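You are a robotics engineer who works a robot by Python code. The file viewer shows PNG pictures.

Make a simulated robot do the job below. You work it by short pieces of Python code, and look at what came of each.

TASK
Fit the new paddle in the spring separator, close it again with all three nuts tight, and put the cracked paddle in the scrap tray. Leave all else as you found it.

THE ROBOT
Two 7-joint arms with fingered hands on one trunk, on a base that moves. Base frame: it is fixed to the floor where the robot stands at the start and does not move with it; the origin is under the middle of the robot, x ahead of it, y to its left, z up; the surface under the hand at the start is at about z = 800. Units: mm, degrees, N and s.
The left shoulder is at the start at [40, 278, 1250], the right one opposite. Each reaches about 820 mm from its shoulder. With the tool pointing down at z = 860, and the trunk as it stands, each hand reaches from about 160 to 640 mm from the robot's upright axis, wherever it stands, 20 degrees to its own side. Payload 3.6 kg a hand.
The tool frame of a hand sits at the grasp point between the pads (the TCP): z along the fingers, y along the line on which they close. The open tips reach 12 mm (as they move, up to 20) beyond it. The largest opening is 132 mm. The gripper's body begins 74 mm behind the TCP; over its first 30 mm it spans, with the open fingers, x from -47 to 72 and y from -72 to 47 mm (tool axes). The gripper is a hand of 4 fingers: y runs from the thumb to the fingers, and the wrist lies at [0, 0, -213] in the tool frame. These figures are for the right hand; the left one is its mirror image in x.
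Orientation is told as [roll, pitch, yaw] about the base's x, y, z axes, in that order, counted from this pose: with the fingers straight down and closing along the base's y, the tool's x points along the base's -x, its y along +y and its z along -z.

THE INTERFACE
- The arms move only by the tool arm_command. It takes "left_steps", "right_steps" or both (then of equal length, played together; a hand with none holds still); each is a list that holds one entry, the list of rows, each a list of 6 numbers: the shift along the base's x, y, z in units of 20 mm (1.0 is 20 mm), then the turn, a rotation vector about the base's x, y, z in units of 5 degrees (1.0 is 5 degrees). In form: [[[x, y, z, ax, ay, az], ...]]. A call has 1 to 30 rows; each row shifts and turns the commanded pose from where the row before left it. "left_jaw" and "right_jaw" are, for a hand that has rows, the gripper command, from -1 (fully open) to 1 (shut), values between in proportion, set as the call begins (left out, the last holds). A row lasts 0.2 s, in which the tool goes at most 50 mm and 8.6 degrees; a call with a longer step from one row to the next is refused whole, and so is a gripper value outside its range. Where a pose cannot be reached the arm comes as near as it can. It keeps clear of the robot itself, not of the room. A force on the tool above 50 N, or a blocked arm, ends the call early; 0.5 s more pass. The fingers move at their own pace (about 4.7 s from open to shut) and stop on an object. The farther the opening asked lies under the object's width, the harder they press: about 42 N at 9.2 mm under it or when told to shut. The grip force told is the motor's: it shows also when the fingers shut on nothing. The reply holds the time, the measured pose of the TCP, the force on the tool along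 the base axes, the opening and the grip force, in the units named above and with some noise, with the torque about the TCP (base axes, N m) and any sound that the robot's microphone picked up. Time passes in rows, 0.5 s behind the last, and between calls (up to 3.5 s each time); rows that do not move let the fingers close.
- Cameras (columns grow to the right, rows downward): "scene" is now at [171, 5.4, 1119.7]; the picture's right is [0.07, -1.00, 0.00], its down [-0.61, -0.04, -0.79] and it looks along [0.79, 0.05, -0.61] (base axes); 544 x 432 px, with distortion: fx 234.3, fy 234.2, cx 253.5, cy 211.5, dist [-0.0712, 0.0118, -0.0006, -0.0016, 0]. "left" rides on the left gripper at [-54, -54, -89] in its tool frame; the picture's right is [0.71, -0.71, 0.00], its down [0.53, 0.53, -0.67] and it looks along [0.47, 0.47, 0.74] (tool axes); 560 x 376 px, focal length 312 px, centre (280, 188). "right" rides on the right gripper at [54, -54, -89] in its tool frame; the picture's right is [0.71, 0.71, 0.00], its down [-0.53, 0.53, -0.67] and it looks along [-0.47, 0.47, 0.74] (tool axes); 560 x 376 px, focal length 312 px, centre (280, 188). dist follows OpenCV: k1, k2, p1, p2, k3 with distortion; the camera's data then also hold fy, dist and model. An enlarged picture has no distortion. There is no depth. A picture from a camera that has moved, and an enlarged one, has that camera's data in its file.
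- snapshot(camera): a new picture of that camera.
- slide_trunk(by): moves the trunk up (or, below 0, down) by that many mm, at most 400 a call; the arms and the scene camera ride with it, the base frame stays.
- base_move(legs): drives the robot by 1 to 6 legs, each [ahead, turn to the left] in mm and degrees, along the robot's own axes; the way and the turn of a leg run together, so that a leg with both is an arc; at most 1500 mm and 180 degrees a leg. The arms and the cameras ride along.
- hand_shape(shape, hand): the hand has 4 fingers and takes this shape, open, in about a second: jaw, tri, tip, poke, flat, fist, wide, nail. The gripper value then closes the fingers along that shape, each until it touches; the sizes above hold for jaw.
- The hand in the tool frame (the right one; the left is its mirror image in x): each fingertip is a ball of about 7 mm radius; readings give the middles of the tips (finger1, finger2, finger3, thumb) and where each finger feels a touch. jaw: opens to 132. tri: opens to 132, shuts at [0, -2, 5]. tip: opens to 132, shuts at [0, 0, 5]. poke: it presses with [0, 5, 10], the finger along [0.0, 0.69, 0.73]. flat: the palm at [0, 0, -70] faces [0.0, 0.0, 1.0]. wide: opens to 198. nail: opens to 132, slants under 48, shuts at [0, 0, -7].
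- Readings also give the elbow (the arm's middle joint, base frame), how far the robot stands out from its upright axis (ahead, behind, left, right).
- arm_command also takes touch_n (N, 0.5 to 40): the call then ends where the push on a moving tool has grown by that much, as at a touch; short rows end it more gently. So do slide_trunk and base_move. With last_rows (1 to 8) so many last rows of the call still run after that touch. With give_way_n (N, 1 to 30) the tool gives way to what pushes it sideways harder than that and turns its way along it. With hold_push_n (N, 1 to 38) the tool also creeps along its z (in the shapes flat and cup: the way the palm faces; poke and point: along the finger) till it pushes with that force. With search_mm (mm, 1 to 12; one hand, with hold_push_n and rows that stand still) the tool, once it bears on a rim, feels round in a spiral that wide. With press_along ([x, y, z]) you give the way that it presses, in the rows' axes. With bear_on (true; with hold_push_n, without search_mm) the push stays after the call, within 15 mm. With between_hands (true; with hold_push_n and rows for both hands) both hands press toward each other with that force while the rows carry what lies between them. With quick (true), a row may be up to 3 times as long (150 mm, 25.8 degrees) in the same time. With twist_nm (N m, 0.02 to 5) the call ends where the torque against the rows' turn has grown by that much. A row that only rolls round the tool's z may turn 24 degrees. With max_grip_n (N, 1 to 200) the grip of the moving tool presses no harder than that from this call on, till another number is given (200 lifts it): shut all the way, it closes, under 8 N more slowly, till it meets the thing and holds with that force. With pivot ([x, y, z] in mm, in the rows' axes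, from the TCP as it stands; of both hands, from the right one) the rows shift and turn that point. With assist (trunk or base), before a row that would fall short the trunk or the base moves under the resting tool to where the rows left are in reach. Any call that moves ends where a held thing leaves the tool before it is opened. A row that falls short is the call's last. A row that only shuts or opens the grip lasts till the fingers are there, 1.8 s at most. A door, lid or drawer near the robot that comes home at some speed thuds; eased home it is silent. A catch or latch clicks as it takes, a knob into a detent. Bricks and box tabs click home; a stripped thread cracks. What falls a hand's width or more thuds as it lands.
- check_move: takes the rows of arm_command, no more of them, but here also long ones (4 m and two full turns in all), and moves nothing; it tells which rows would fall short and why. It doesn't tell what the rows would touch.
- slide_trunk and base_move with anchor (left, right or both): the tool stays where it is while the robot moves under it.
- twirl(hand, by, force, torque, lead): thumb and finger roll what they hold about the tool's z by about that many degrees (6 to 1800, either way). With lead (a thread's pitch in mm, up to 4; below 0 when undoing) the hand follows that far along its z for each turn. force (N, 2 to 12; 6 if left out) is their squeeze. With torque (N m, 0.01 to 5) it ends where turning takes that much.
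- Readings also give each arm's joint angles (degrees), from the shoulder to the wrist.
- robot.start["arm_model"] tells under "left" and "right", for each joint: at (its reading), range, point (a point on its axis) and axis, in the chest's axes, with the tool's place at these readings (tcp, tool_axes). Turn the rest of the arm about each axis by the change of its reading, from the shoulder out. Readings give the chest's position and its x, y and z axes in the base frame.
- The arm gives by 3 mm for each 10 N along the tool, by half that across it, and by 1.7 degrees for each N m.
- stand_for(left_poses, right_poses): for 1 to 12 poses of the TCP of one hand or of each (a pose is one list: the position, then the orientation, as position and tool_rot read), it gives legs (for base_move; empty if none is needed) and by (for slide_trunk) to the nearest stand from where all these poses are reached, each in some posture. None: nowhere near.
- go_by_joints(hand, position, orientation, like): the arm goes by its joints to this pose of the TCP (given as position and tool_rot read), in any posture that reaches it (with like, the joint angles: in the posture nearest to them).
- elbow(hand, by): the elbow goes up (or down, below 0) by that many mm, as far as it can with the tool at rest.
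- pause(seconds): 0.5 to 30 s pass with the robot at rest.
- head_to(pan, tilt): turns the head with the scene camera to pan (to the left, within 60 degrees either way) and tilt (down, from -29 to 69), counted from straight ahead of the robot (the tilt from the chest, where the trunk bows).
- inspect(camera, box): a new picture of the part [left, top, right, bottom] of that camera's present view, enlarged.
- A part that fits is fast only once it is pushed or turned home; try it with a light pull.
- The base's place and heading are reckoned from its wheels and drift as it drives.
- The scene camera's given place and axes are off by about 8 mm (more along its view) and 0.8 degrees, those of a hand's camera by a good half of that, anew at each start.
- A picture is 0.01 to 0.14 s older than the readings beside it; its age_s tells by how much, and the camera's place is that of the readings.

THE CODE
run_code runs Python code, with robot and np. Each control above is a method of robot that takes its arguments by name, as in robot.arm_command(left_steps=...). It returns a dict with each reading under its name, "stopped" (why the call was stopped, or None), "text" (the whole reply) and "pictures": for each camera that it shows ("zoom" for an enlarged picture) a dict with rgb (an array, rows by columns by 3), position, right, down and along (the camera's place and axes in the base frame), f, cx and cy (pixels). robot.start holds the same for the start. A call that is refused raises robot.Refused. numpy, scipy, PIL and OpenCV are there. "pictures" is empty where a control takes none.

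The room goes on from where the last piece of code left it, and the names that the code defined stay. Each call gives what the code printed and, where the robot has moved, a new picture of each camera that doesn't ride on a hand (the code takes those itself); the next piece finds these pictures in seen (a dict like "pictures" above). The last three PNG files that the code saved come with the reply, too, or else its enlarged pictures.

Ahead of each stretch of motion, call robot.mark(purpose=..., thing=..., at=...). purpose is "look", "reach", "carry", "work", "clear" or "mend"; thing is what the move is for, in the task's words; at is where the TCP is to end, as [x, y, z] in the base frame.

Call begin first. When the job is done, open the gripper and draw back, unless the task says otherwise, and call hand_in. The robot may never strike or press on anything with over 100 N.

Request:
begin()

```text
The code runs in /workdir/runs/start0.
time: 0.0
left_position: [409.7, 203.2, 1054.8]
left_tool_rot: [0.0, 0.1, -0.1]
left_force: [-0.2, 0.7, 0.8]
left_wrist_torque: [-0.01, -0.01, 0.0]
left_opening: 131.9
left_grip_force: 0.1
left_shape: jaw
left_fingertips: [[-73.1, 0.0, 5.5], [-0.6, 72.8, 4.8], [72.6, 0.3, 4.8], [-0.7, -73.0, 5.3]]
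left_joint angles: [68.5, 54.3, -54.8, 114.1, -92.3, 100.0, -18.4]
left_elbow: [291.9, 462.9, 1221.4]
right_position: [389.1, -153.7, 1090.3]
right_tool_rot: [0.0, 0.1, 0.0]
right_force: [-0.2, -0.6, 0.3]
right_wrist_torque: [-0.02, 0.02, 0.01]
right_opening: 131.9
right_grip_force: 0.0
right_shape: jaw
right_fingertips: [[72.1, 0.1, 4.6], [0.3, 71.5, 4.9], [-71.5, 0.6, 5.0], [0.4, -73.0, 4.5]]
right_joint angles: [122.1, 52.0, -113.8, 114.9, -62.0, 59.6, 159.8]
right_elbow: [275.2, -384.0, 1440.5]
trunk travel left (down, up): [-514.0, 162.0]
robot x, y, heading: [-0.4, -2.2, -0.3]
stands out: [490.0, 259.0, 532.0, 455.0]
chest position: [2.7, -1.3, 1236.6]
chest axes: [[1.0, 0.0002, -0.0089], [-0.0002, 1.0, 0.0], [0.0089, 0.0, 1.0]]
head pan, tilt: [3.8, 37.4]
at 0 s; pictures: scene
```

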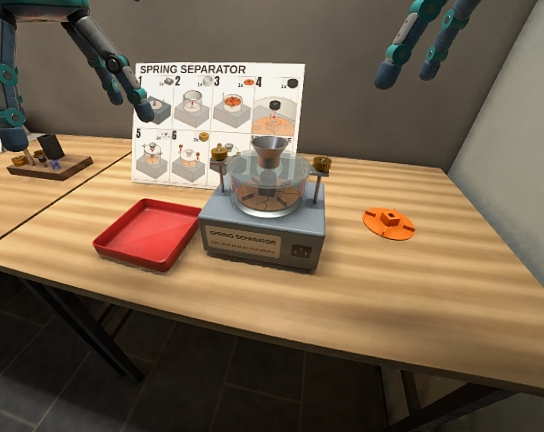

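```python
from PIL import Image
import cv2
def sv(p,name,scale=1):
    im=Image.fromarray(p['rgb'])
    if scale!=1: im=im.resize((int(im.width*scale),int(im.height*scale)),Image.LANCZOS)
    im.save(name)
def zoom(cam,box,name,scale=1):
    r=robot.inspect(camera=cam,box=box); p=r['pictures']['zoom']; sv(p,name,scale); return p
z1=zoom('scene',[125,55,315,195],'card.png')
z2=zoom('scene',[190,125,345,280],'sep.png')
z3=zoom('scene',[350,190,430,255],'pad.png')
print({k:v for k,v in z1.items() if k!='rgb'}, z1['rgb'].shape)
print(robot.start.keys())
print(robot.start['arm_model'])
```

```text
{'position': array([ 171. ,    5.4, 1119.7]), 'right': array([ 0.0656, -0.9978,  0.    ]), 'down': array([-0.607 , -0.0399, -0.7937]), 'along': array([ 0.792 ,  0.0521, -0.6083]), 'f': 641.8, 'cx': 368.5, 'cy': 465.1, 'age_s': 0.033} (435, 544, 3)
dict_keys(['stopped', 'text', 'time', 'left_position', 'left_tool_rot', 'left_force', 'left_wrist_torque', 'left_opening', 'left_grip_force', 'left_shape', 'left_fingertips', 'left_joint angles', 'left_elbow', 'right_position', 'right_tool_rot', 'right_force', 'right_wrist_torque', 'right_opening', 'right_grip_force', 'right_shape', 'right_fingertips', 'right_joint angles', 'right_elbow', 'trunk travel left (down, up)', 'robot x, y, heading', 'stands out', 'chest position', 'chest axes', 'head pan, tilt', 'pictures', 'arm_model'])
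{'left': {'at': [68.52, 54.3, -54.81, 114.06, -92.29, 99.96, -18.36], 'range': [[-66.0, 170.0], [-23.0, 147.0], [-147.0, 147.0], [2.0, 144.0], [-164.0, 164.0], [-115.0, 115.0], [-172.0, 172.0]], 'point': [[18.9, 214.6, 1.5], [37.6, 278.8, 13.7], [107.1, 340.9, 4.3], [288.7, 464.4, -13.2], [344.9, 387.2, 2.1], [405.4, 204.1, 36.5], [405.8, 204.1, -18.5]], 'axis': [[0.0003, -0.9553, -0.2955], [0.3653, -0.275, 0.8893], [-0.7422, -0.6626, 0.1], [0.0252, -0.1766, -0.984], [-0.3089, 0.9347, -0.1757], [0.949, 0.3151, 0.0083], [-0.0087, 0.0, 1.0]], 'slides': [False, False, False, False, False, False, False], 'tcp': [407.2, 204.1, -176.4], 'tool_axes': [[-1.0, -0.0001, -0.0087], [-0.0001, 1.0, 0.0], [0.0087, 0.0, -1.0]]}, 'right': {'at': [122.1, 52.0, -113.8, 114.93, -62.03, 59.59, 159.78], 'range': [[-66.0, 170.0], [-23.0, 147.0], [-147.0, 147.0], [2.0, 144.0], [-164.0, 164.0], [-115.0, 115.0], [-172.0, 172.0]], 'point': [[18.9, -214.6, 1.5], [35.9, -273.5, 30.9], [100.9, -312.5, 85.8], [271.9, -383.1, 205.5], [326.3, -311.0, 171.2], [385.6, -152.5, 72.5], [386.1, -152.5, 17.5]], 'axis': [[-0.0003, -0.9553, 0.2955], [0.5321, -0.2503, -0.8088], [0.695, -0.4165, 0.5861], [-0.2917, 0.5818, 0.7593], [0.3031, 0.8091, -0.5035], [-0.9381, 0.3464, -0.008], [0.0085, 0.0001, -1.0]], 'slides': [False, False, False, False, False, False, False], 'tcp': [387.4, -152.5, -140.3], 'tool_axes': [[-1.0, 0.0008, -0.0085], [0.0008, 1.0, 0.0001], [0.0085, 0.0001, -1.0]]}}
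at 0 s; pictures: card.png, sep.png, pad.png
```

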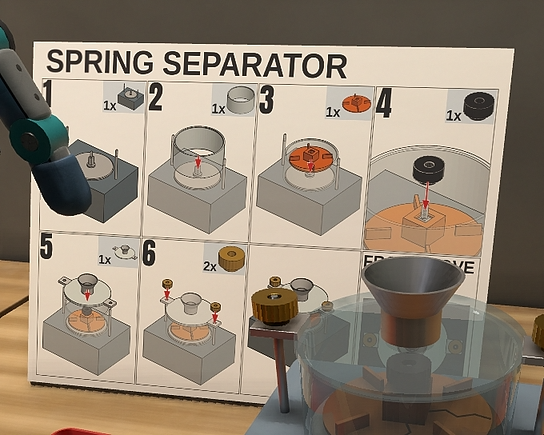

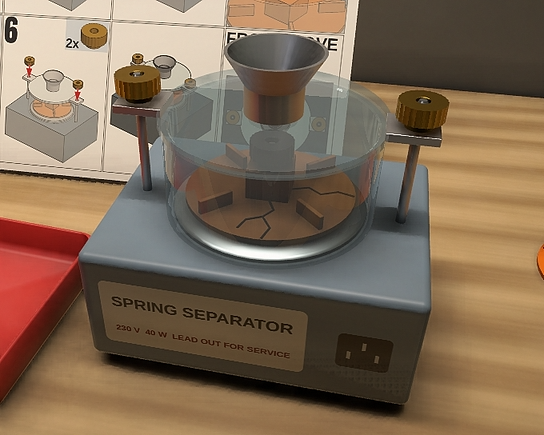

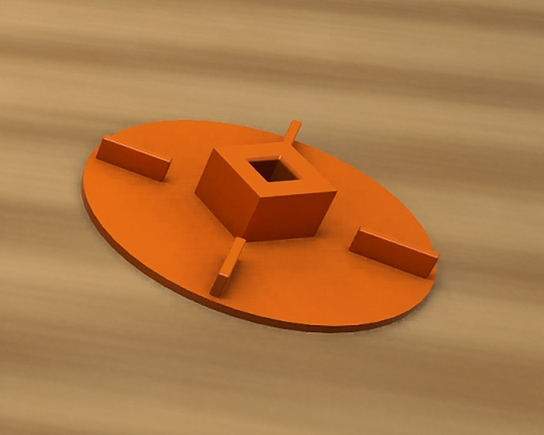

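```python
a=zoom('scene',[210,70,305,140],'card1.png',1.6)
b=zoom('scene',[130,120,220,190],'card2.png',1.6)
c=zoom('scene',[235,125,310,190],'card3.png',1.6)
```

```text
at 0 s; pictures: card1.png, card2.png, card3.png
```

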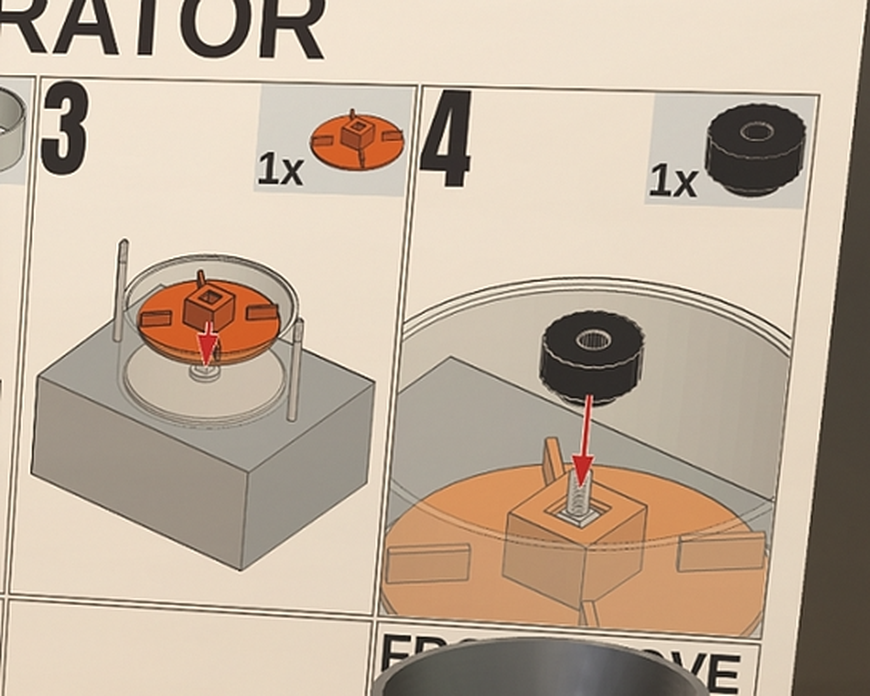

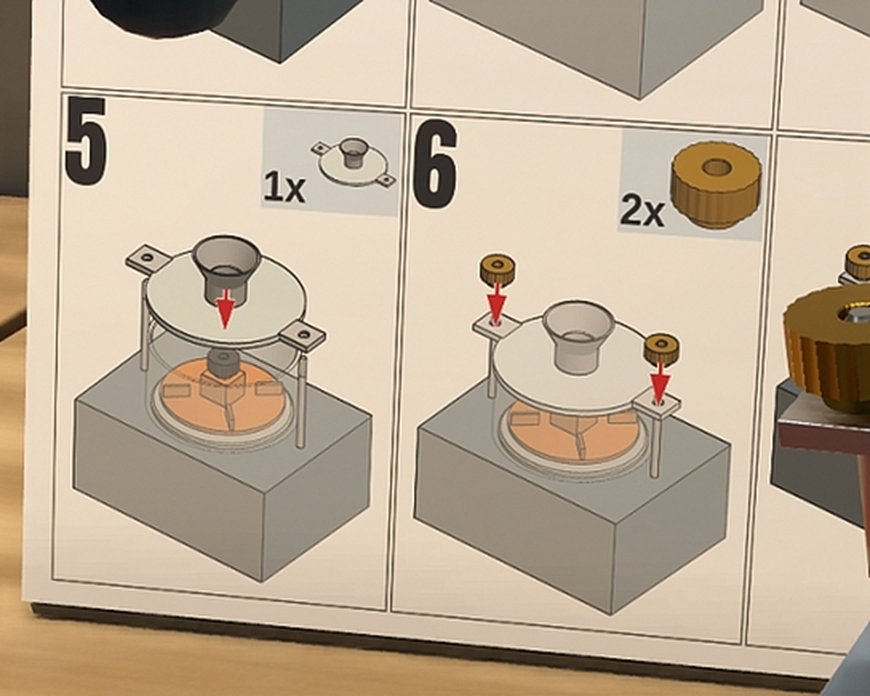

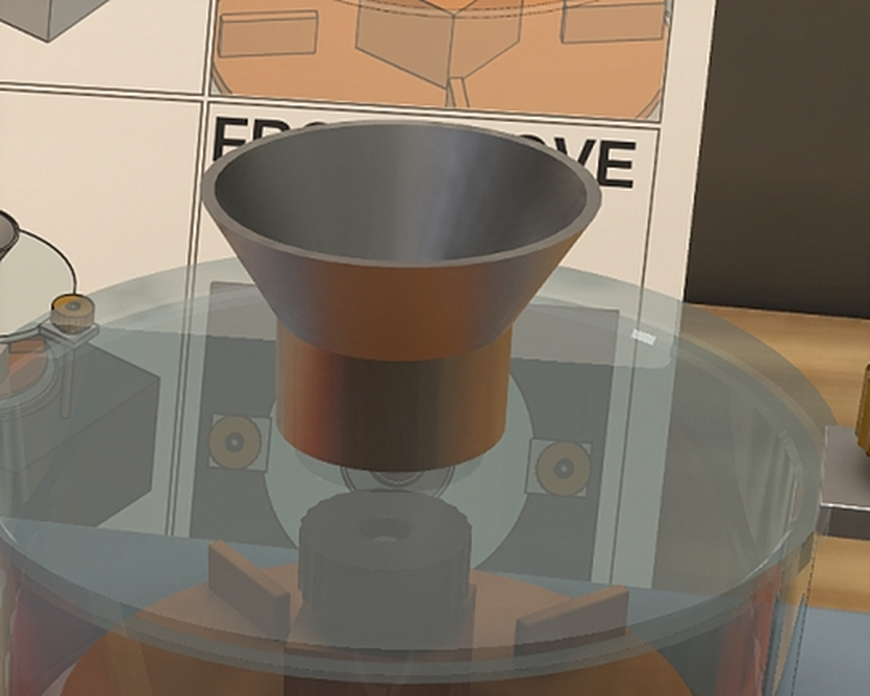

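```python
def snap(cam,name=None,scale=1):
    r=robot.snapshot(camera=cam); p=r['pictures'][cam]
    if name: sv(p,name,scale)
    return p
L0=snap('left','l.png',1.6); R0=snap('right','r.png',1.6); S0=snap('scene','s.png',2)
for p in (L0,R0,S0): print({k:v for k,v in p.items() if k!='rgb'})
```

```text
{'position': array([ 462.9,  149.6, 1142.9]), 'right': array([-7.065e-01, -7.077e-01,  6.000e-04]), 'down': array([-0.5256,  0.5252,  0.6694]), 'along': array([-0.474 ,  0.4726, -0.7429]), 'f': 311.5, 'cx': 280.0, 'cy': 188.0, 'age_s': 0.034}
{'position': array([ 336.5, -206.5, 1180.4]), 'right': array([-0.7074,  0.7068,  0.0016]), 'down': array([0.5266, 0.5254, 0.6684]), 'along': array([ 0.4716,  0.4736, -0.7438]), 'f': 311.5, 'cx': 280.0, 'cy': 188.0, 'age_s': 0.028}
{'position': array([ 171. ,    5.4, 1119.7]), 'right': array([ 0.0656, -0.9978,  0.    ]), 'down': array([-0.607 , -0.0399, -0.7937]), 'along': array([ 0.792 ,  0.0521, -0.6083]), 'f': 234.3, 'cx': 253.5, 'cy': 211.5, 'fy': 234.2, 'dist': array([-0.0712,  0.0118, -0.0006, -0.0016,  0.    ]), 'model': 'radial', 'age_s': 0.033}
at 0 s; pictures: l.png, r.png, s.png
```

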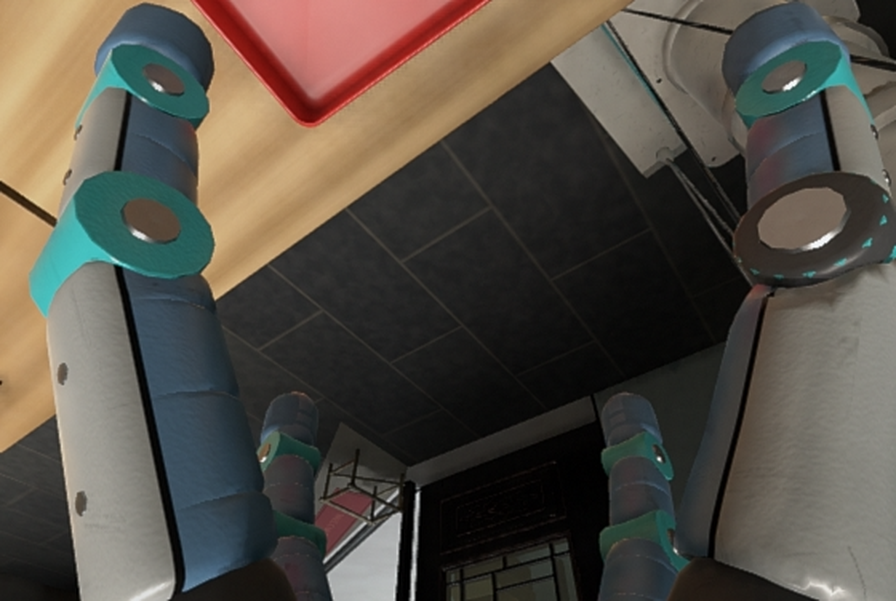

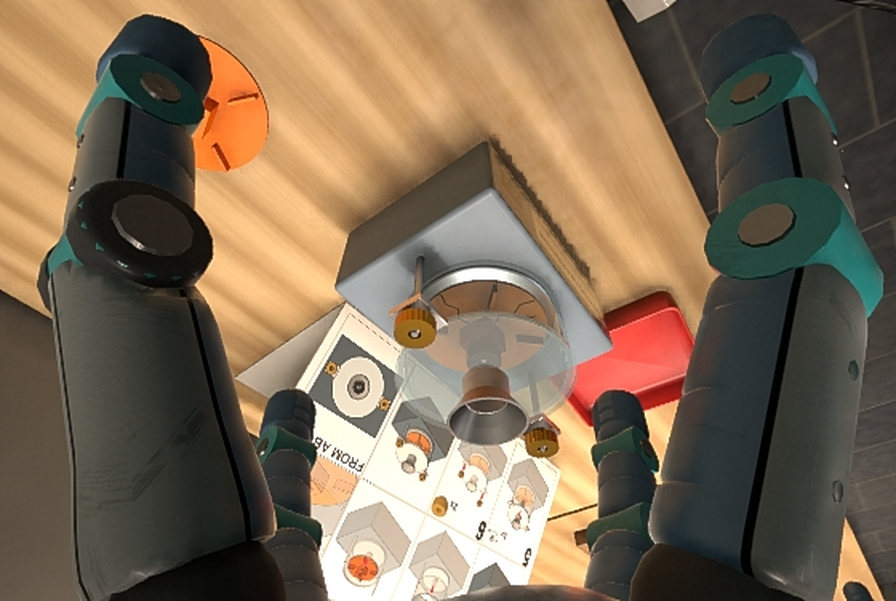

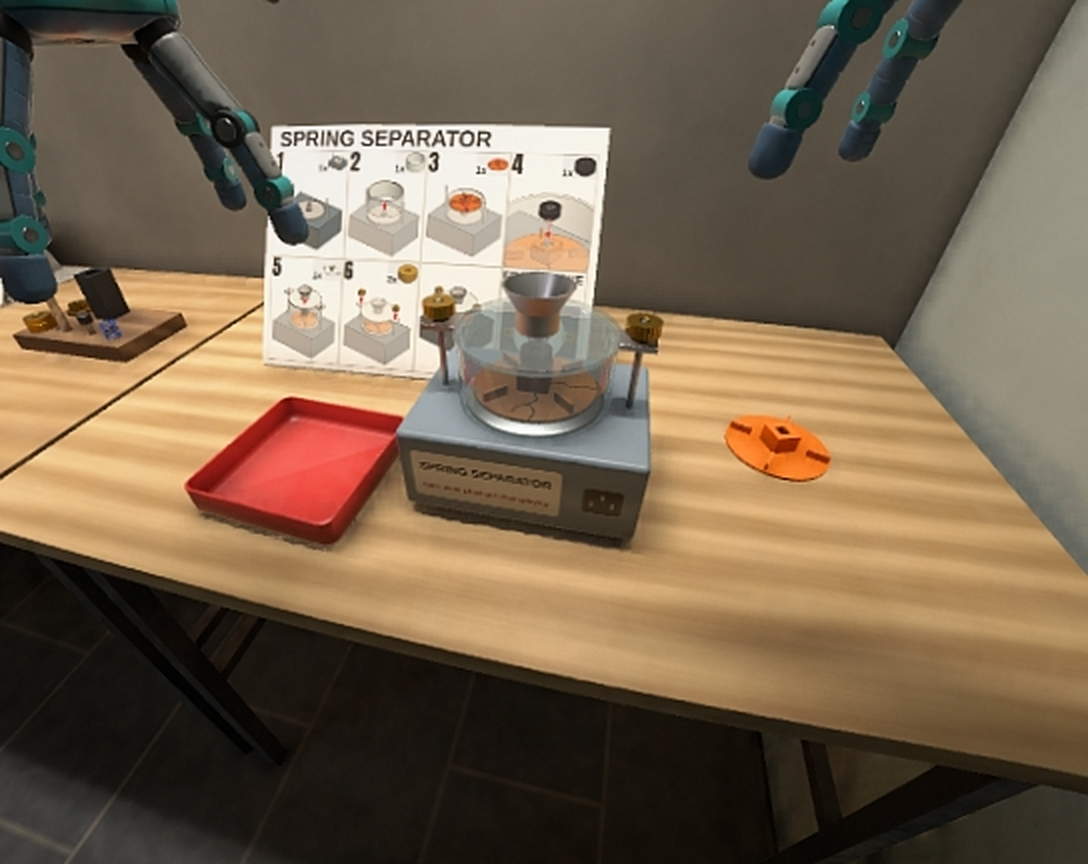

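```python
Ra=zoom('right',[230,170,365,300],'ra.png',1.6)
Sa=zoom('scene',[205,130,340,220],'sa.png',1.6)
Rb=zoom('right',[200,80,390,230],'rb.png',1.6)
for p in (Ra,Sa,Rb): print({k:v for k,v in p.items() if k!='rgb'},p['rgb'].shape)
```

```text
{'position': array([ 336.5, -206.5, 1180.4]), 'right': array([-0.7074,  0.7068,  0.0016]), 'down': array([0.5266, 0.5254, 0.6684]), 'along': array([ 0.4716,  0.4736, -0.7438]), 'f': 900.9, 'cx': 229.4, 'cy': 52.1, 'age_s': 0.028} (376, 560, 3)
{'position': array([ 171. ,    5.4, 1119.7]), 'right': array([ 0.0656, -0.9978,  0.    ]), 'down': array([-0.607 , -0.0399, -0.7937]), 'along': array([ 0.792 ,  0.0521, -0.6083]), 'f': 928.9, 'cx': 194.0, 'cy': 365.1, 'age_s': 0.033} (435, 544, 3)
{'position': array([ 336.5, -206.5, 1180.4]), 'right': array([-0.7074,  0.7068,  0.0016]), 'down': array([0.5266, 0.5254, 0.6684]), 'along': array([ 0.4716,  0.4736, -0.7438]), 'f': 780.7, 'cx': 242.4, 'cy': 270.7, 'age_s': 0.028} (376, 560, 3)
at 0 s; pictures: ra.png, sa.png, rb.png
```

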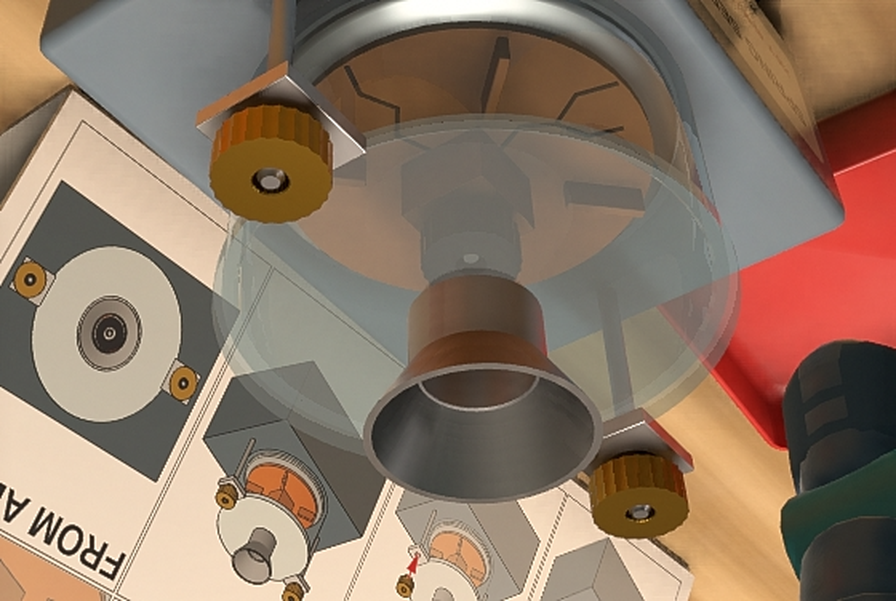

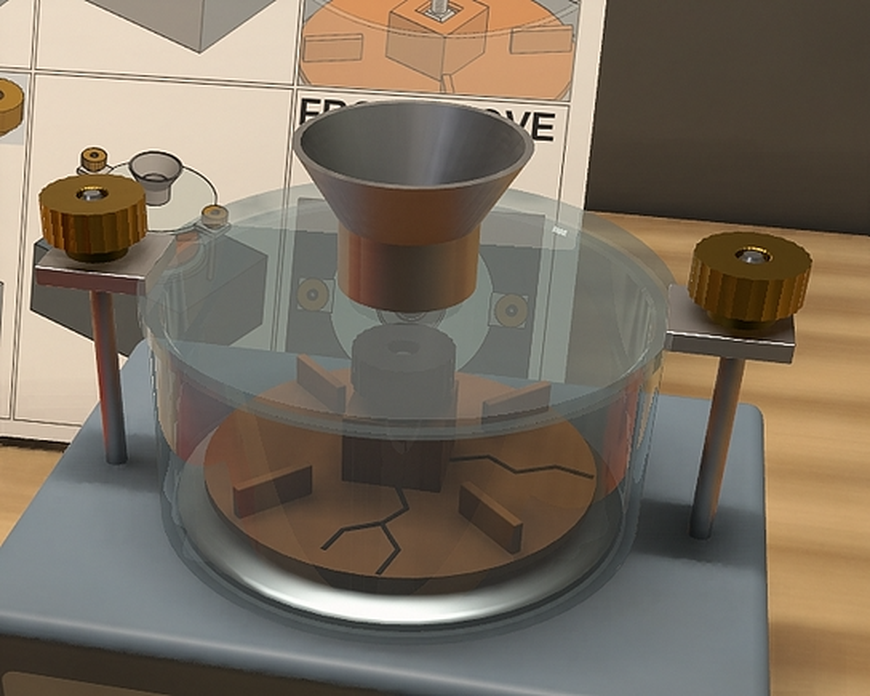

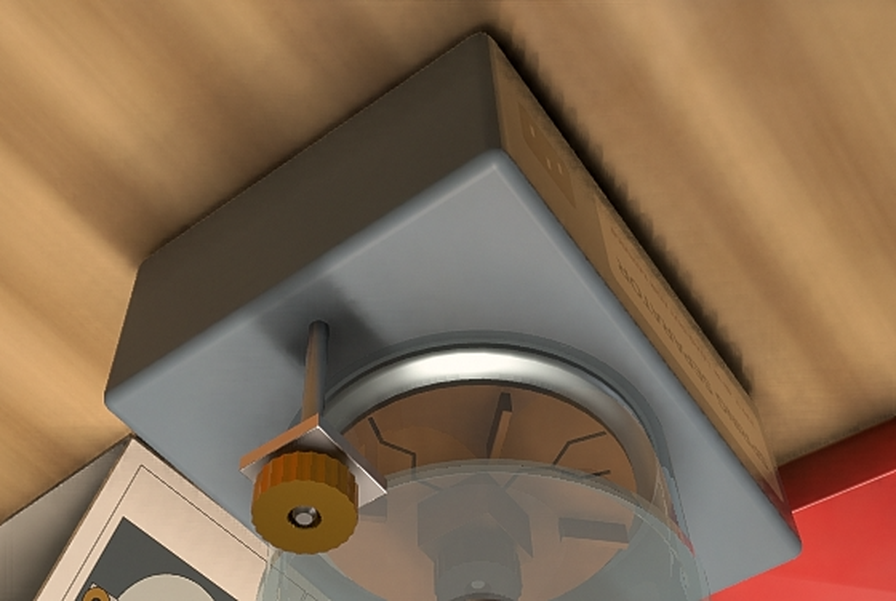

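```python
np.set_printoptions(precision=1,suppress=True)
def ray(p,u,v,s=1.0):
    # pixel in picture scaled by s
    u=(u+0.5)/s-0.5; v=(v+0.5)/s-0.5
    if 'dist' in p:
        K=np.array([[p['f'],0,p['cx']],[0,p['fy'],p['cy']],[0,0,1.]])
        x,y=cv2.undistortPoints(np.array([[[u,v]]],float),K,np.array(p['dist'],float))[0,0]
    else:
        x=(u-p['cx'])/p['f']; y=(v-p['cy'])/p['f']
    d=np.array(p['along'])+x*np.array(p['right'])+y*np.array(p['down'])
    return np.array(p['position'],float), d/np.linalg.norm(d)
def tri(*rs):
    A=np.zeros((3,3));b=np.zeros(3)
    for o,d in rs:
        M=np.eye(3)-np.outer(d,d);A+=M;b+=M@o
    X=np.linalg.solve(A,b)
    return X,[round(float(np.linalg.norm(np.cross(X-o,d))),1) for o,d in rs]
def onz(r,z):
    o,d=r; return o+d*(z-o[2])/d[2]
def proj(p,X,s=1.0):
    d=np.array(X,float)-p['position']; z=d@p['along']
    x=d@p['right']/z;y=d@p['down']/z
    if 'dist' in p:
        k1,k2,p1,p2,k3=p['dist'];r2=x*x+y*y;k=1+k1*r2+k2*r2*r2
        x,y=x*k+2*p1*x*y+p2*(r2+2*x*x), y*k+p1*(r2+2*y*y)+2*p2*x*y
    return np.array([(p['cx']+p['f']*x+.5)*s-.5,(p['cy']+p['f']*y+.5)*s-.5])
s=1.6
for n,a,b in [('nutR',(270,181),(752,256)),('nutL',(640,512),(92,194)),('funnel',(483,432),(414,144)),('black',(471,258),(403,348))]:
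    print(n,tri(ray(Ra,*a,s),ray(Sa,*b,s)))
print('postRbase',tri(ray(Rb,319,326,s),ray(Sa,701,534,s)))
print('corner top',tri(ray(Rb,497,160,s),ray(S0,647,472,2)))
print('corner bot',tri(ray(Rb,484,34,s),ray(S0,631,540,2)))
print('tab corner',tri(ray(Ra,289,77,s),ray(Sa,795,345,s)))
```

```text
nutR (array([497.1, -73.5, 973.7]), [3.5, 3.5])
nutL (array([525.1,  84.7, 970.8]), [1.5, 1.5])
funnel (array([510.5,   4.3, 991.6]), [1.7, 1.7])
black (array([511. ,   5.3, 938.4]), [2.4, 2.4])
postRbase (array([496.8, -72.9, 896.5]), [5.0, 5.0])
corner top (array([426.9, -75.2, 890.7]), [6.8, 6.8])
corner bot (array([425.2, -75.1, 816.3]), [7.4, 7.4])
tab corner (array([482.3, -82.7, 959.6]), [4.4, 4.4])
at 0 s; pictures: none, as the robot has not moved
```

```python
from scipy.spatial.transform import Rotation as Rot
from PIL import ImageDraw
R0m=np.diag([-1.,1,-1])
def Rtool(rpy): return Rot.from_euler('xyz',rpy,degrees=True).as_matrix()@R0m
st=robot.start
def tips_w(r,h): return np.array(r[h+'_position'])+np.array(r[h+'_fingertips'])@Rtool(r[h+'_tool_rot']).T
def overlay(p,pts,name,s=1.6,rad=None):
    im=Image.fromarray(p['rgb']); im=im.resize((int(im.width*s),int(im.height*s)),Image.LANCZOS); d=ImageDraw.Draw(im)
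    for X in pts:
        u,v=proj(p,X,s); z=(np.array(X)-p['position'])@p['along']
        d.line([u-4,v,u+4,v],fill=(255,255,0));d.line([u,v-4,u,v+4],fill=(255,255,0))
        if rad and z>0:
            r=rad*p['f']*s/z; d.ellipse([u-r,v-r,u+r,v+r],outline=(255,255,0))
    im.save(name)
overlay(R0,tips_w(st,'right'),'r.png',2,7)
Sr=robot.inspect(camera='scene',box=[360,0,480,100])['pictures']['zoom']
overlay(Sr,tips_w(st,'right'),'sr.png',1.6,7)
Sl=robot.inspect(camera='scene',box=[0,40,170,170])['pictures']['zoom']
overlay(Sl,tips_w(st,'left'),'sl.png',1.6,7)
```

```text
at 0 s; pictures: r.png, sr.png, sl.png
```

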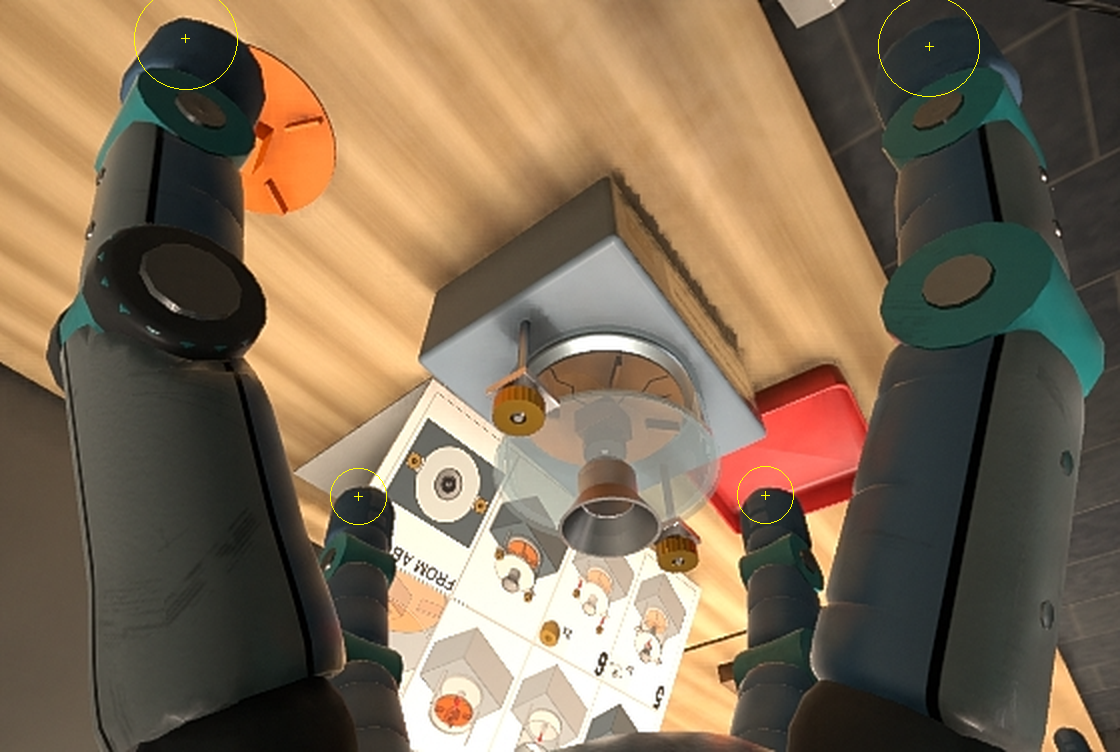

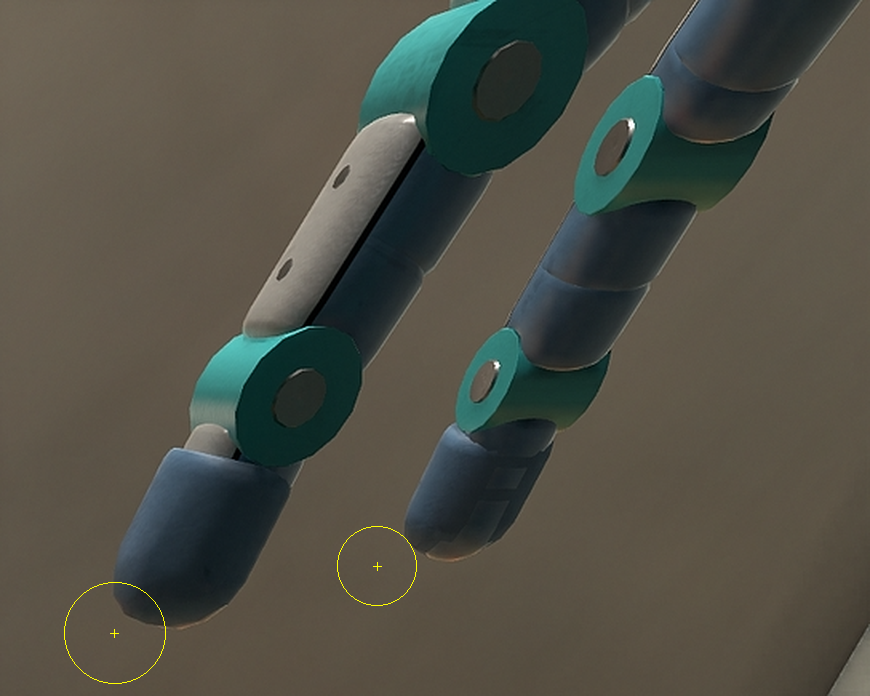

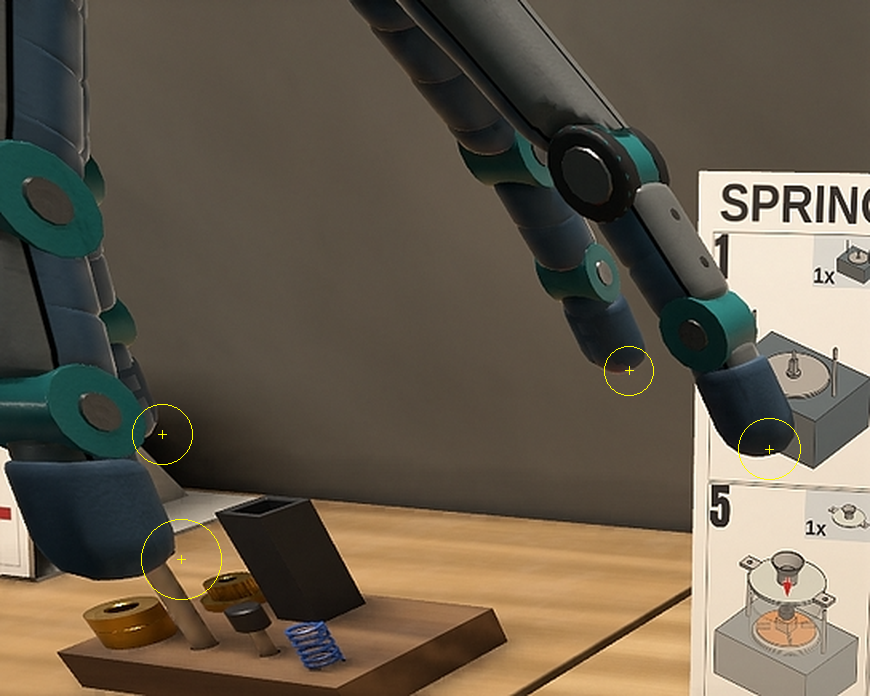

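```python
from scipy.optimize import least_squares
CAL={'scene':np.zeros(6),'right':np.zeros(6),'left':np.zeros(6)}
def corr(p,cam,c=None):
    c=CAL[cam] if c is None else c
    M=np.array([p['right'],p['down'],p['along']]).T
    U,_,Vt=np.linalg.svd(M); M=U@Vt
    M2=M@Rot.from_rotvec(np.radians(c[3:])).as_matrix()
    q=dict(p); q['position']=np.array(p['position'])+M@c[:3]; q['right'],q['down'],q['along']=M2.T
    return q
OBS=[]  # (pic,cam,name or xyz,(u,v),scale,sigma_mm)
def ob(p,cam,n,uv,s=1.6,sig=0.4): OBS.append((p,cam,n,np.array(uv,float),s,sig))
for n,a,b in [('nutR',(270,181),(752,256)),('nutL',(640,512),(92,194)),('funnel',(483,432),(414,143)),('black',(471,258),(403,348))]:
    ob(Ra,'right',n,a);ob(Sa,'scene',n,b)
ob(Rb,'right','postRb',(319,326));ob(Sa,'scene','postRb',(701,534))
ob(Sa,'scene','postLb',(117,460));ob(Ra,'right','postLb',(608,283),sig=1)
ob(Rb,'right','ct',(497,160),sig=1.5);ob(S0,'scene','ct',(647,472),2,1.5)
ob(Rb,'right','cb',(484,34),sig=2);ob(S0,'scene','cb',(631,540),2,2)
ob(Ra,'right','tab',(289,77));ob(Sa,'scene','tab',(795,345))
tr=tips_w(st,'right');tl=tips_w(st,'left')
ob(Sr,'scene',tr[1],(172,572),sig=1.5);ob(Sr,'scene',tr[2],(447,518),sig=1.5)
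ob(Sl,'scene',tl[3],(760,424),sig=1.5);ob(Sl,'scene',tl[0],(620,347),sig=1.5);ob(Sl,'scene',tl[2],(110,537),sig=2)
for X,uv in zip(tr,[(940,68),(772,516),(360,515),(190,68)]): ob(R0,'right',X,uv,2,1.5)
PTS={'nutR':[497,-73,973],'nutL':[525,85,971],'funnel':[510,4,992],'black':[511,5,938],'postRb':[497,-73,896],'postLb':[525,85,896],'ct':[427,-75,890],'cb':[425,-75,816],'tab':[482,-83,960]}
def cons(P):
    r=[]
    r+=list((P['nutR']-P['postRb'])[:2]/.3)+list((P['nutL']-P['postLb'])[:2]/.3)+list((P['ct']-P['cb'])[:2]/2)
    r+=[(P['nutR']-P['nutL'])[2]/.3,(P['postRb']-P['postLb'])[2]/.3]
    m=(P['nutR']+P['nutL'])/2
    r+=list((P['funnel']-m)[:2]/.8)+list((P['black']-m)[:2]/.3)
    return r
EXTRA=[]
def solve(verbose=True):
    names=list(PTS); cams=['scene','right','left']
    x0=np.concatenate([CAL[c] for c in cams]+[np.array(PTS[n],float) for n in names])
    def un(x): return {c:x[6*i:6*i+6] for i,c in enumerate(cams)},{n:x[18+3*i:21+3*i] for i,n in enumerate(names)}
    def f(x):
        C,P=un(x); r=[]; cache={}
        for p,cam,n,uv,s,sig in OBS:
            if id(p) not in cache: cache[id(p)]=corr(p,cam,C[cam])
            q=cache[id(p)]; X=P[n] if isinstance(n,str) else (n(P) if callable(n) else n)
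            z=(X-q['position'])@q['along']
            r+=list((proj(q,X,s)-uv)*z/(q['f']*s)/sig)
        r+=cons(P)
        for e in EXTRA: r+=list(e(P))
        r+=list(C['scene']/[5,5,9,.6,.6,.6])+list(C['right']/[3,3,5,.35,.35,.35])+list(C['left']/[3,3,5,.35,.35,.35])
        return np.array(r)
    o=least_squares(f,x0,loss='soft_l1',f_scale=1.5); C,P=un(o.x); CAL.update(C); PTS.update(P)
    sd=np.sqrt(np.diag(np.linalg.pinv(o.jac.T@o.jac))); Cs,Ps=un(sd)
    if verbose:
        for c in cams: print(c,np.round(C[c],2).tolist(),'+-',Cs[c])
        for n in names: print(n,P[n],'+-',Ps[n])
        res=o.fun[:2*len(OBS)].reshape(-1,2)
        print('big:',[(i,OBS[i][1],OBS[i][2] if isinstance(OBS[i][2],str) else 'x',np.round(res[i]*OBS[i][5],1).tolist()) for i in range(len(OBS)) if np.abs(res[i]).max()>1.5])
solve()
Sc=corr(S0,'scene')
for n,uv in [('edge1',(0,530)),('edge2',(540,665)),('edge3',(1080,780)),('tray fl',(198,513)),('tray fr',(330,543)),('paddle',(778,450)),('right edge',(1080,570)),('back right',(888,338)),('card l',(264,366)),('card r',(430,378))]:
    print(n,onz(ray(Sc,*uv,2),800))
```

```text
scene [1.25, 1.22, 14.42, 0.39, -0.67, -0.39] +- [2.5 1.9 1.1 0.4 0.4 0.2]
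right [-0.64, -4.42, -0.26, -0.0, -0.05, -0.02] +- [1.  1.  1.1 0.2 0.3 0.3]
left [0.0, -0.0, -0.0, 0.0, -0.0, 0.0] +- [3.  3.  5.  0.3 0.3 0.3]
nutR [502.3 -69.9 966.3] +- [1.8 0.8 1.4]
nutL [526.   86.3 966.3] +- [2.3 1.3 1.4]
funnel [514.    7.7 985.5] +- [2.  1.  1.3]
black [514.1   8.2 932.8] +- [2.  1.  1.6]
postRb [502.2 -69.9 889.3] +- [1.8 0.8 1.9]
postLb [525.9  86.3 889.2] +- [2.3 1.3 1.9]
ct [429.9 -73.1 886.2] +- [2.2 1.4 3. ]
cb [429.4 -73.3 812.1] +- [2.4 1.6 4.2]
tab [487.6 -79.3 952.1] +- [1.7 0.8 1.4]
big: [(11, 'right', 'postLb', [-0.7, 1.8])]
edge1 [397.4 477.5 800. ]
edge2 [328.6  -4.6 800. ]
edge3 [ 275.1 -319.7  800. ]
tray fl [436.  304.3 800. ]
tray fr [415.3 171.4 800. ]
paddle [ 566.4 -247.7  800. ]
right edge [ 425. -454.  800.]
back right [ 853.4 -531.2  800. ]
card l [692.9 373.2 800. ]
card r [678.1 142.8 800. ]
at 0 s; pictures: none, as the robot has not moved
```

```python
LAST=dict(robot.start)
def upd(r):
    global LAST
    LAST={**LAST,**r}; return r
def show(r,h):
    print('t',r.get('time'),'stopped:',r.get('stopped'))
    for k in r:
        if k.startswith(h+'_') and k not in (h+'_shape',): print('  ',k,r[k])
    known=set(robot.start.keys())
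    for k in r:
        if k not in known and not k.startswith(('left_','right_')): print('  *',k,r[k])
def pos(h): return np.array(LAST[h+'_position'],float)
def rot(h): return np.array(LAST[h+'_tool_rot'],float)
def jaw(mm): return float(np.clip(1-mm/66,-1,1))
def path_rows(h,pts,rpy=None,speed=28,turn=6.5,n=None,blend=30,minrows=3,rspan=(0,1)):
    P=[pos(h)]+[np.array(p,float) for p in pts]
    D=[P[0]]
    for i in range(1,len(P)-1):
        a,b,c=P[i-1],P[i],P[i+1]
        la,lc=np.linalg.norm(b-a),np.linalg.norm(c-b); r=min(blend,la*.5,lc*.5)
        p0=b+(a-b)/la*r;p2=b+(c-b)/lc*r
        for t in np.linspace(0,1,12): D.append((1-t)**2*p0+2*t*(1-t)*b+t*t*p2)
    D.append(P[-1]); D=np.array(D)
    S=np.r_[0,np.cumsum(np.linalg.norm(np.diff(D,axis=0),axis=1))]
    rv=np.zeros(3) if rpy is None else np.degrees(Rot.from_matrix(Rtool(rpy)@Rtool(rot(h)).T).as_rotvec())
    if n is None: n=int(min(30,max(minrows,np.ceil(S[-1]*1.35/speed),np.ceil(np.linalg.norm(rv)*1.35/turn/(rspan[1]-rspan[0])))))
    t=(np.arange(n)+.5)/n; w=np.minimum(1,np.minimum(t,1-t)/.25); u=np.r_[0,np.cumsum(w)]/w.sum()
    Q=np.array([np.interp(u*S[-1],S,D[:,k]) for k in range(3)]).T
    ur=np.clip((u-rspan[0])/(rspan[1]-rspan[0]),0,1)
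    return np.hstack([np.diff(Q,axis=0)/20,np.diff(ur)[:,None]*rv/5]).tolist()
def go(h,pts,rpy=None,op=None,quiet=False,pk={},**kw):
    rows=path_rows(h,pts,rpy,**pk)
    a={h+'_steps':[rows]}
    if op is not None: a[h+'_jaw']=jaw(op)
    r=upd(robot.arm_command(**a,**kw))
    if not quiet: show(r,h)
    return r
def chk(h,pts,rpy=None,pk={}):
    print(robot.check_move(**{h+'_steps':[path_rows(h,pts,rpy,**pk)]})['text'])
chk('right',[[502,-70,1020],[502,-70,965]],[0,0,40])
chk('left',[[526,86,1020],[526,86,965]],[0,0,135])
chk('left',[[526,86,1020],[526,86,965]],[0,0,-45])
robot.mark(purpose='reach',thing='right brass nut',at=[502,-70,965])
r=upd(robot.hand_shape(shape='tip',hand='right')); print(r['text'])
snap('right','r.png',1.6);
```

```text
every row is in reach
right fingertips at the last pose, as now bent (base frame): [[446.0, -116.0, 962.0], [455.0, -14.0, 962.0], [557.0, -23.0, 962.0], [549.0, -125.0, 962.0]]
every row is in reach
left fingertips at the last pose, as now bent (base frame): [[473.0, 138.0, 962.0], [473.0, 34.0, 962.0], [576.0, 35.0, 962.0], [576.0, 138.0, 962.0]]
every row is in reach
left fingertips at the last pose, as now bent (base frame): [[576.0, 35.0, 961.0], [576.0, 138.0, 961.0], [473.0, 138.0, 961.0], [473.0, 34.0, 961.0]]
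time: 0.9
left_position: [409.6, 203.2, 1054.4]
left_tool_rot: [0.0, 0.1, -0.1]
left_force: [0.1, -0.6, -0.2]
left_wrist_torque: [0.01, -0.01, 0.01]
left_opening: 131.9
left_grip_force: 0.0
left_shape: jaw
left_fingertips: [[-73.1, 0.0, 5.5], [-0.6, 72.8, 4.8], [72.6, 0.3, 4.8], [-0.7, -73.0, 5.3]]
left_joint angles: [68.5, 54.3, -54.8, 114.0, -92.3, 100.0, -18.4]
left_elbow: [291.9, 462.9, 1221.4]
right_position: [389.1, -153.8, 1089.9]
right_tool_rot: [0.0, 0.1, 0.0]
right_force: [-0.1, 0.4, -0.1]
right_wrist_torque: [0.01, 0.01, 0.01]
right_opening: 132.0
right_grip_force: 0.0
right_shape: tip
right_fingertips: [[93.5, 0.3, -7.0], [0.3, 71.5, 4.9], [-93.4, 0.3, -8.1], [0.4, -73.0, 4.5]]
right_joint angles: [122.0, 52.0, -113.8, 114.9, -62.0, 59.6, 159.7]
right_elbow: [278.2, -382.5, 1440.7]
trunk travel left (down, up): [-514.0, 162.0]
robot x, y, heading: [-0.4, -2.2, -0.3]
stands out: [494.0, 259.0, 532.0, 455.0]
chest position: [2.7, -1.3, 1236.6]
chest axes: [[1.0, 0.0002, -0.0089], [-0.0002, 1.0, 0.0], [0.0089, 0.0, 1.0]]
head pan, tilt: [3.8, 37.4]
at 1 s; pictures: scene, r.png
```

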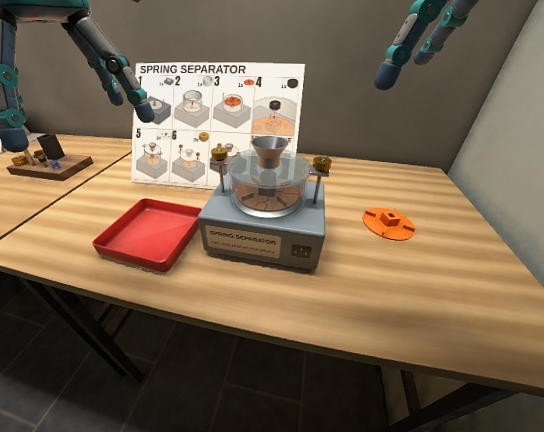

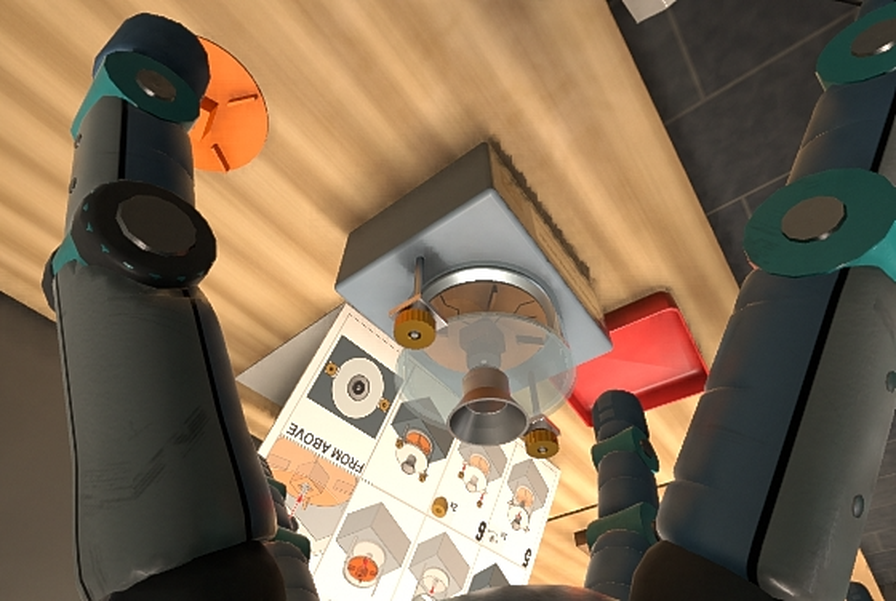

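```python
r=go('right',[[502,-70,1050],[502,-70,1005]],[0,0,20],op=44,pk=dict(n=16,blend=45))
R1=snap('right','r.png',1.6)
R1z=zoom('right',[150,60,430,330],'rz.png',1.6)
S1=zoom('scene',[220,40,420,200],'s.png',1.6)
r1=r
```

```text
t 5.0 stopped: None
   right_position [501.3, -69.9, 1007.8]
   right_tool_rot [0.1, 0.0, 20.0]
   right_force [-0.4, -0.5, 0.3]
   right_wrist_torque [0.04, -0.05, 0.0]
   right_opening 44.5
   right_grip_force 0.0
   right_fingertips [[92.1, 0.1, -4.7], [-0.3, 28.9, 5.5], [-92.8, -0.3, -6.4], [0.4, -29.6, 4.3]]
   right_joint angles [105.4, 28.0, -108.6, 77.3, -63.1, 63.3, 129.5]
   right_elbow [343.1, -283.3, 1339.5]
  * right joints allow a turn about the tool's z of [70.0, -300.0]
at 5 s; pictures: scene, r.png, rz.png, s.png
```

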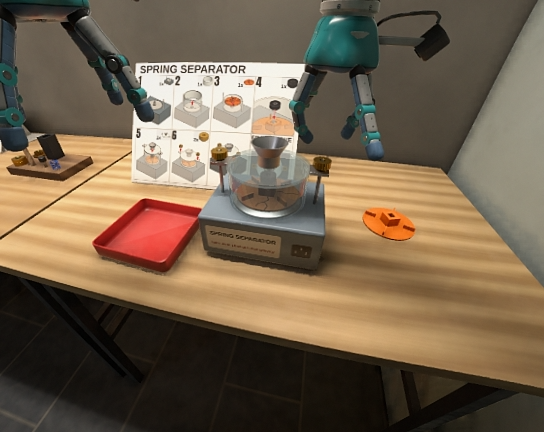

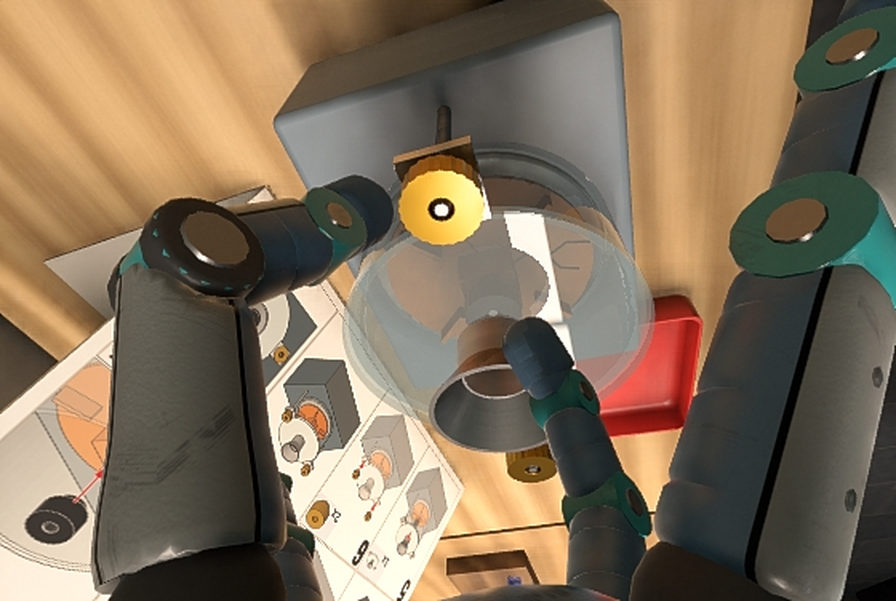

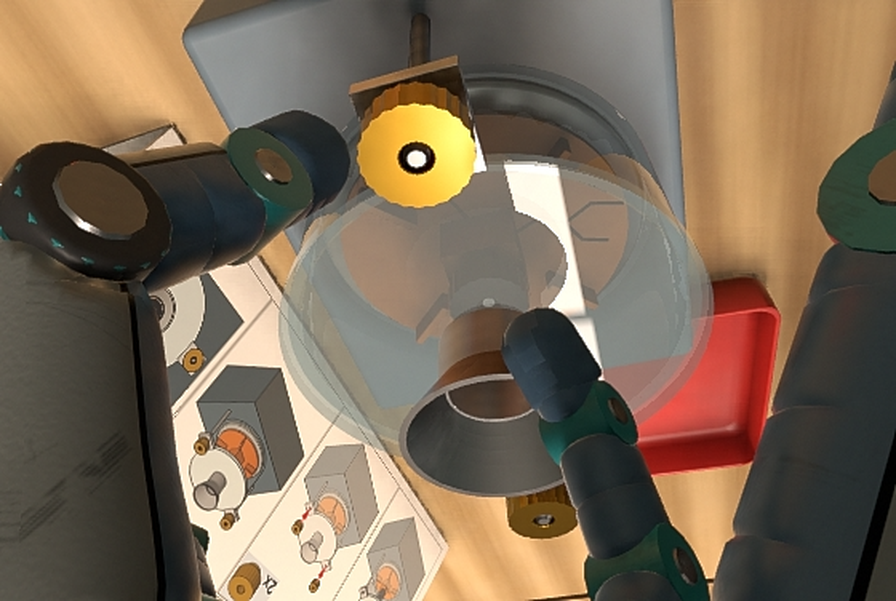

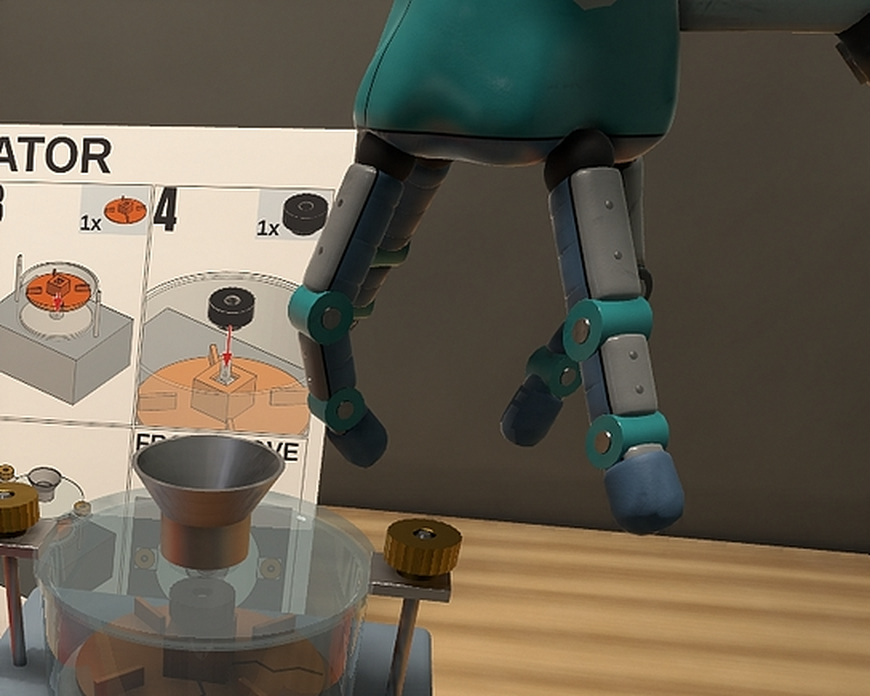

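```python
rr=robot.snapshot(camera='right'); print(rr['text'][:600]); print(rr['pictures']['right']['position'],R1['position'],R1z['position'],S1['position'])
print(LAST['chest position'])
R1n=zoom('right',[225,65,335,165],'rz.png',1.6)
S1n=zoom('scene',[275,115,365,187],'s.png',1.6)
print(R1n['position'],S1n['position'],S1n['along'])
```

```text
taken
[ 470.  -136.4 1096.4] [ 470.  -136.4 1096.4] [ 470.  -136.4 1096.4] [ 171.2    5.4 1119.7]
[2.9, -1.3, 1236.6]
[ 470.  -136.4 1096.4] [ 171.2    5.4 1119.7] [ 0.8  0.1 -0.6]
at 5 s; pictures: rz.png, s.png
```

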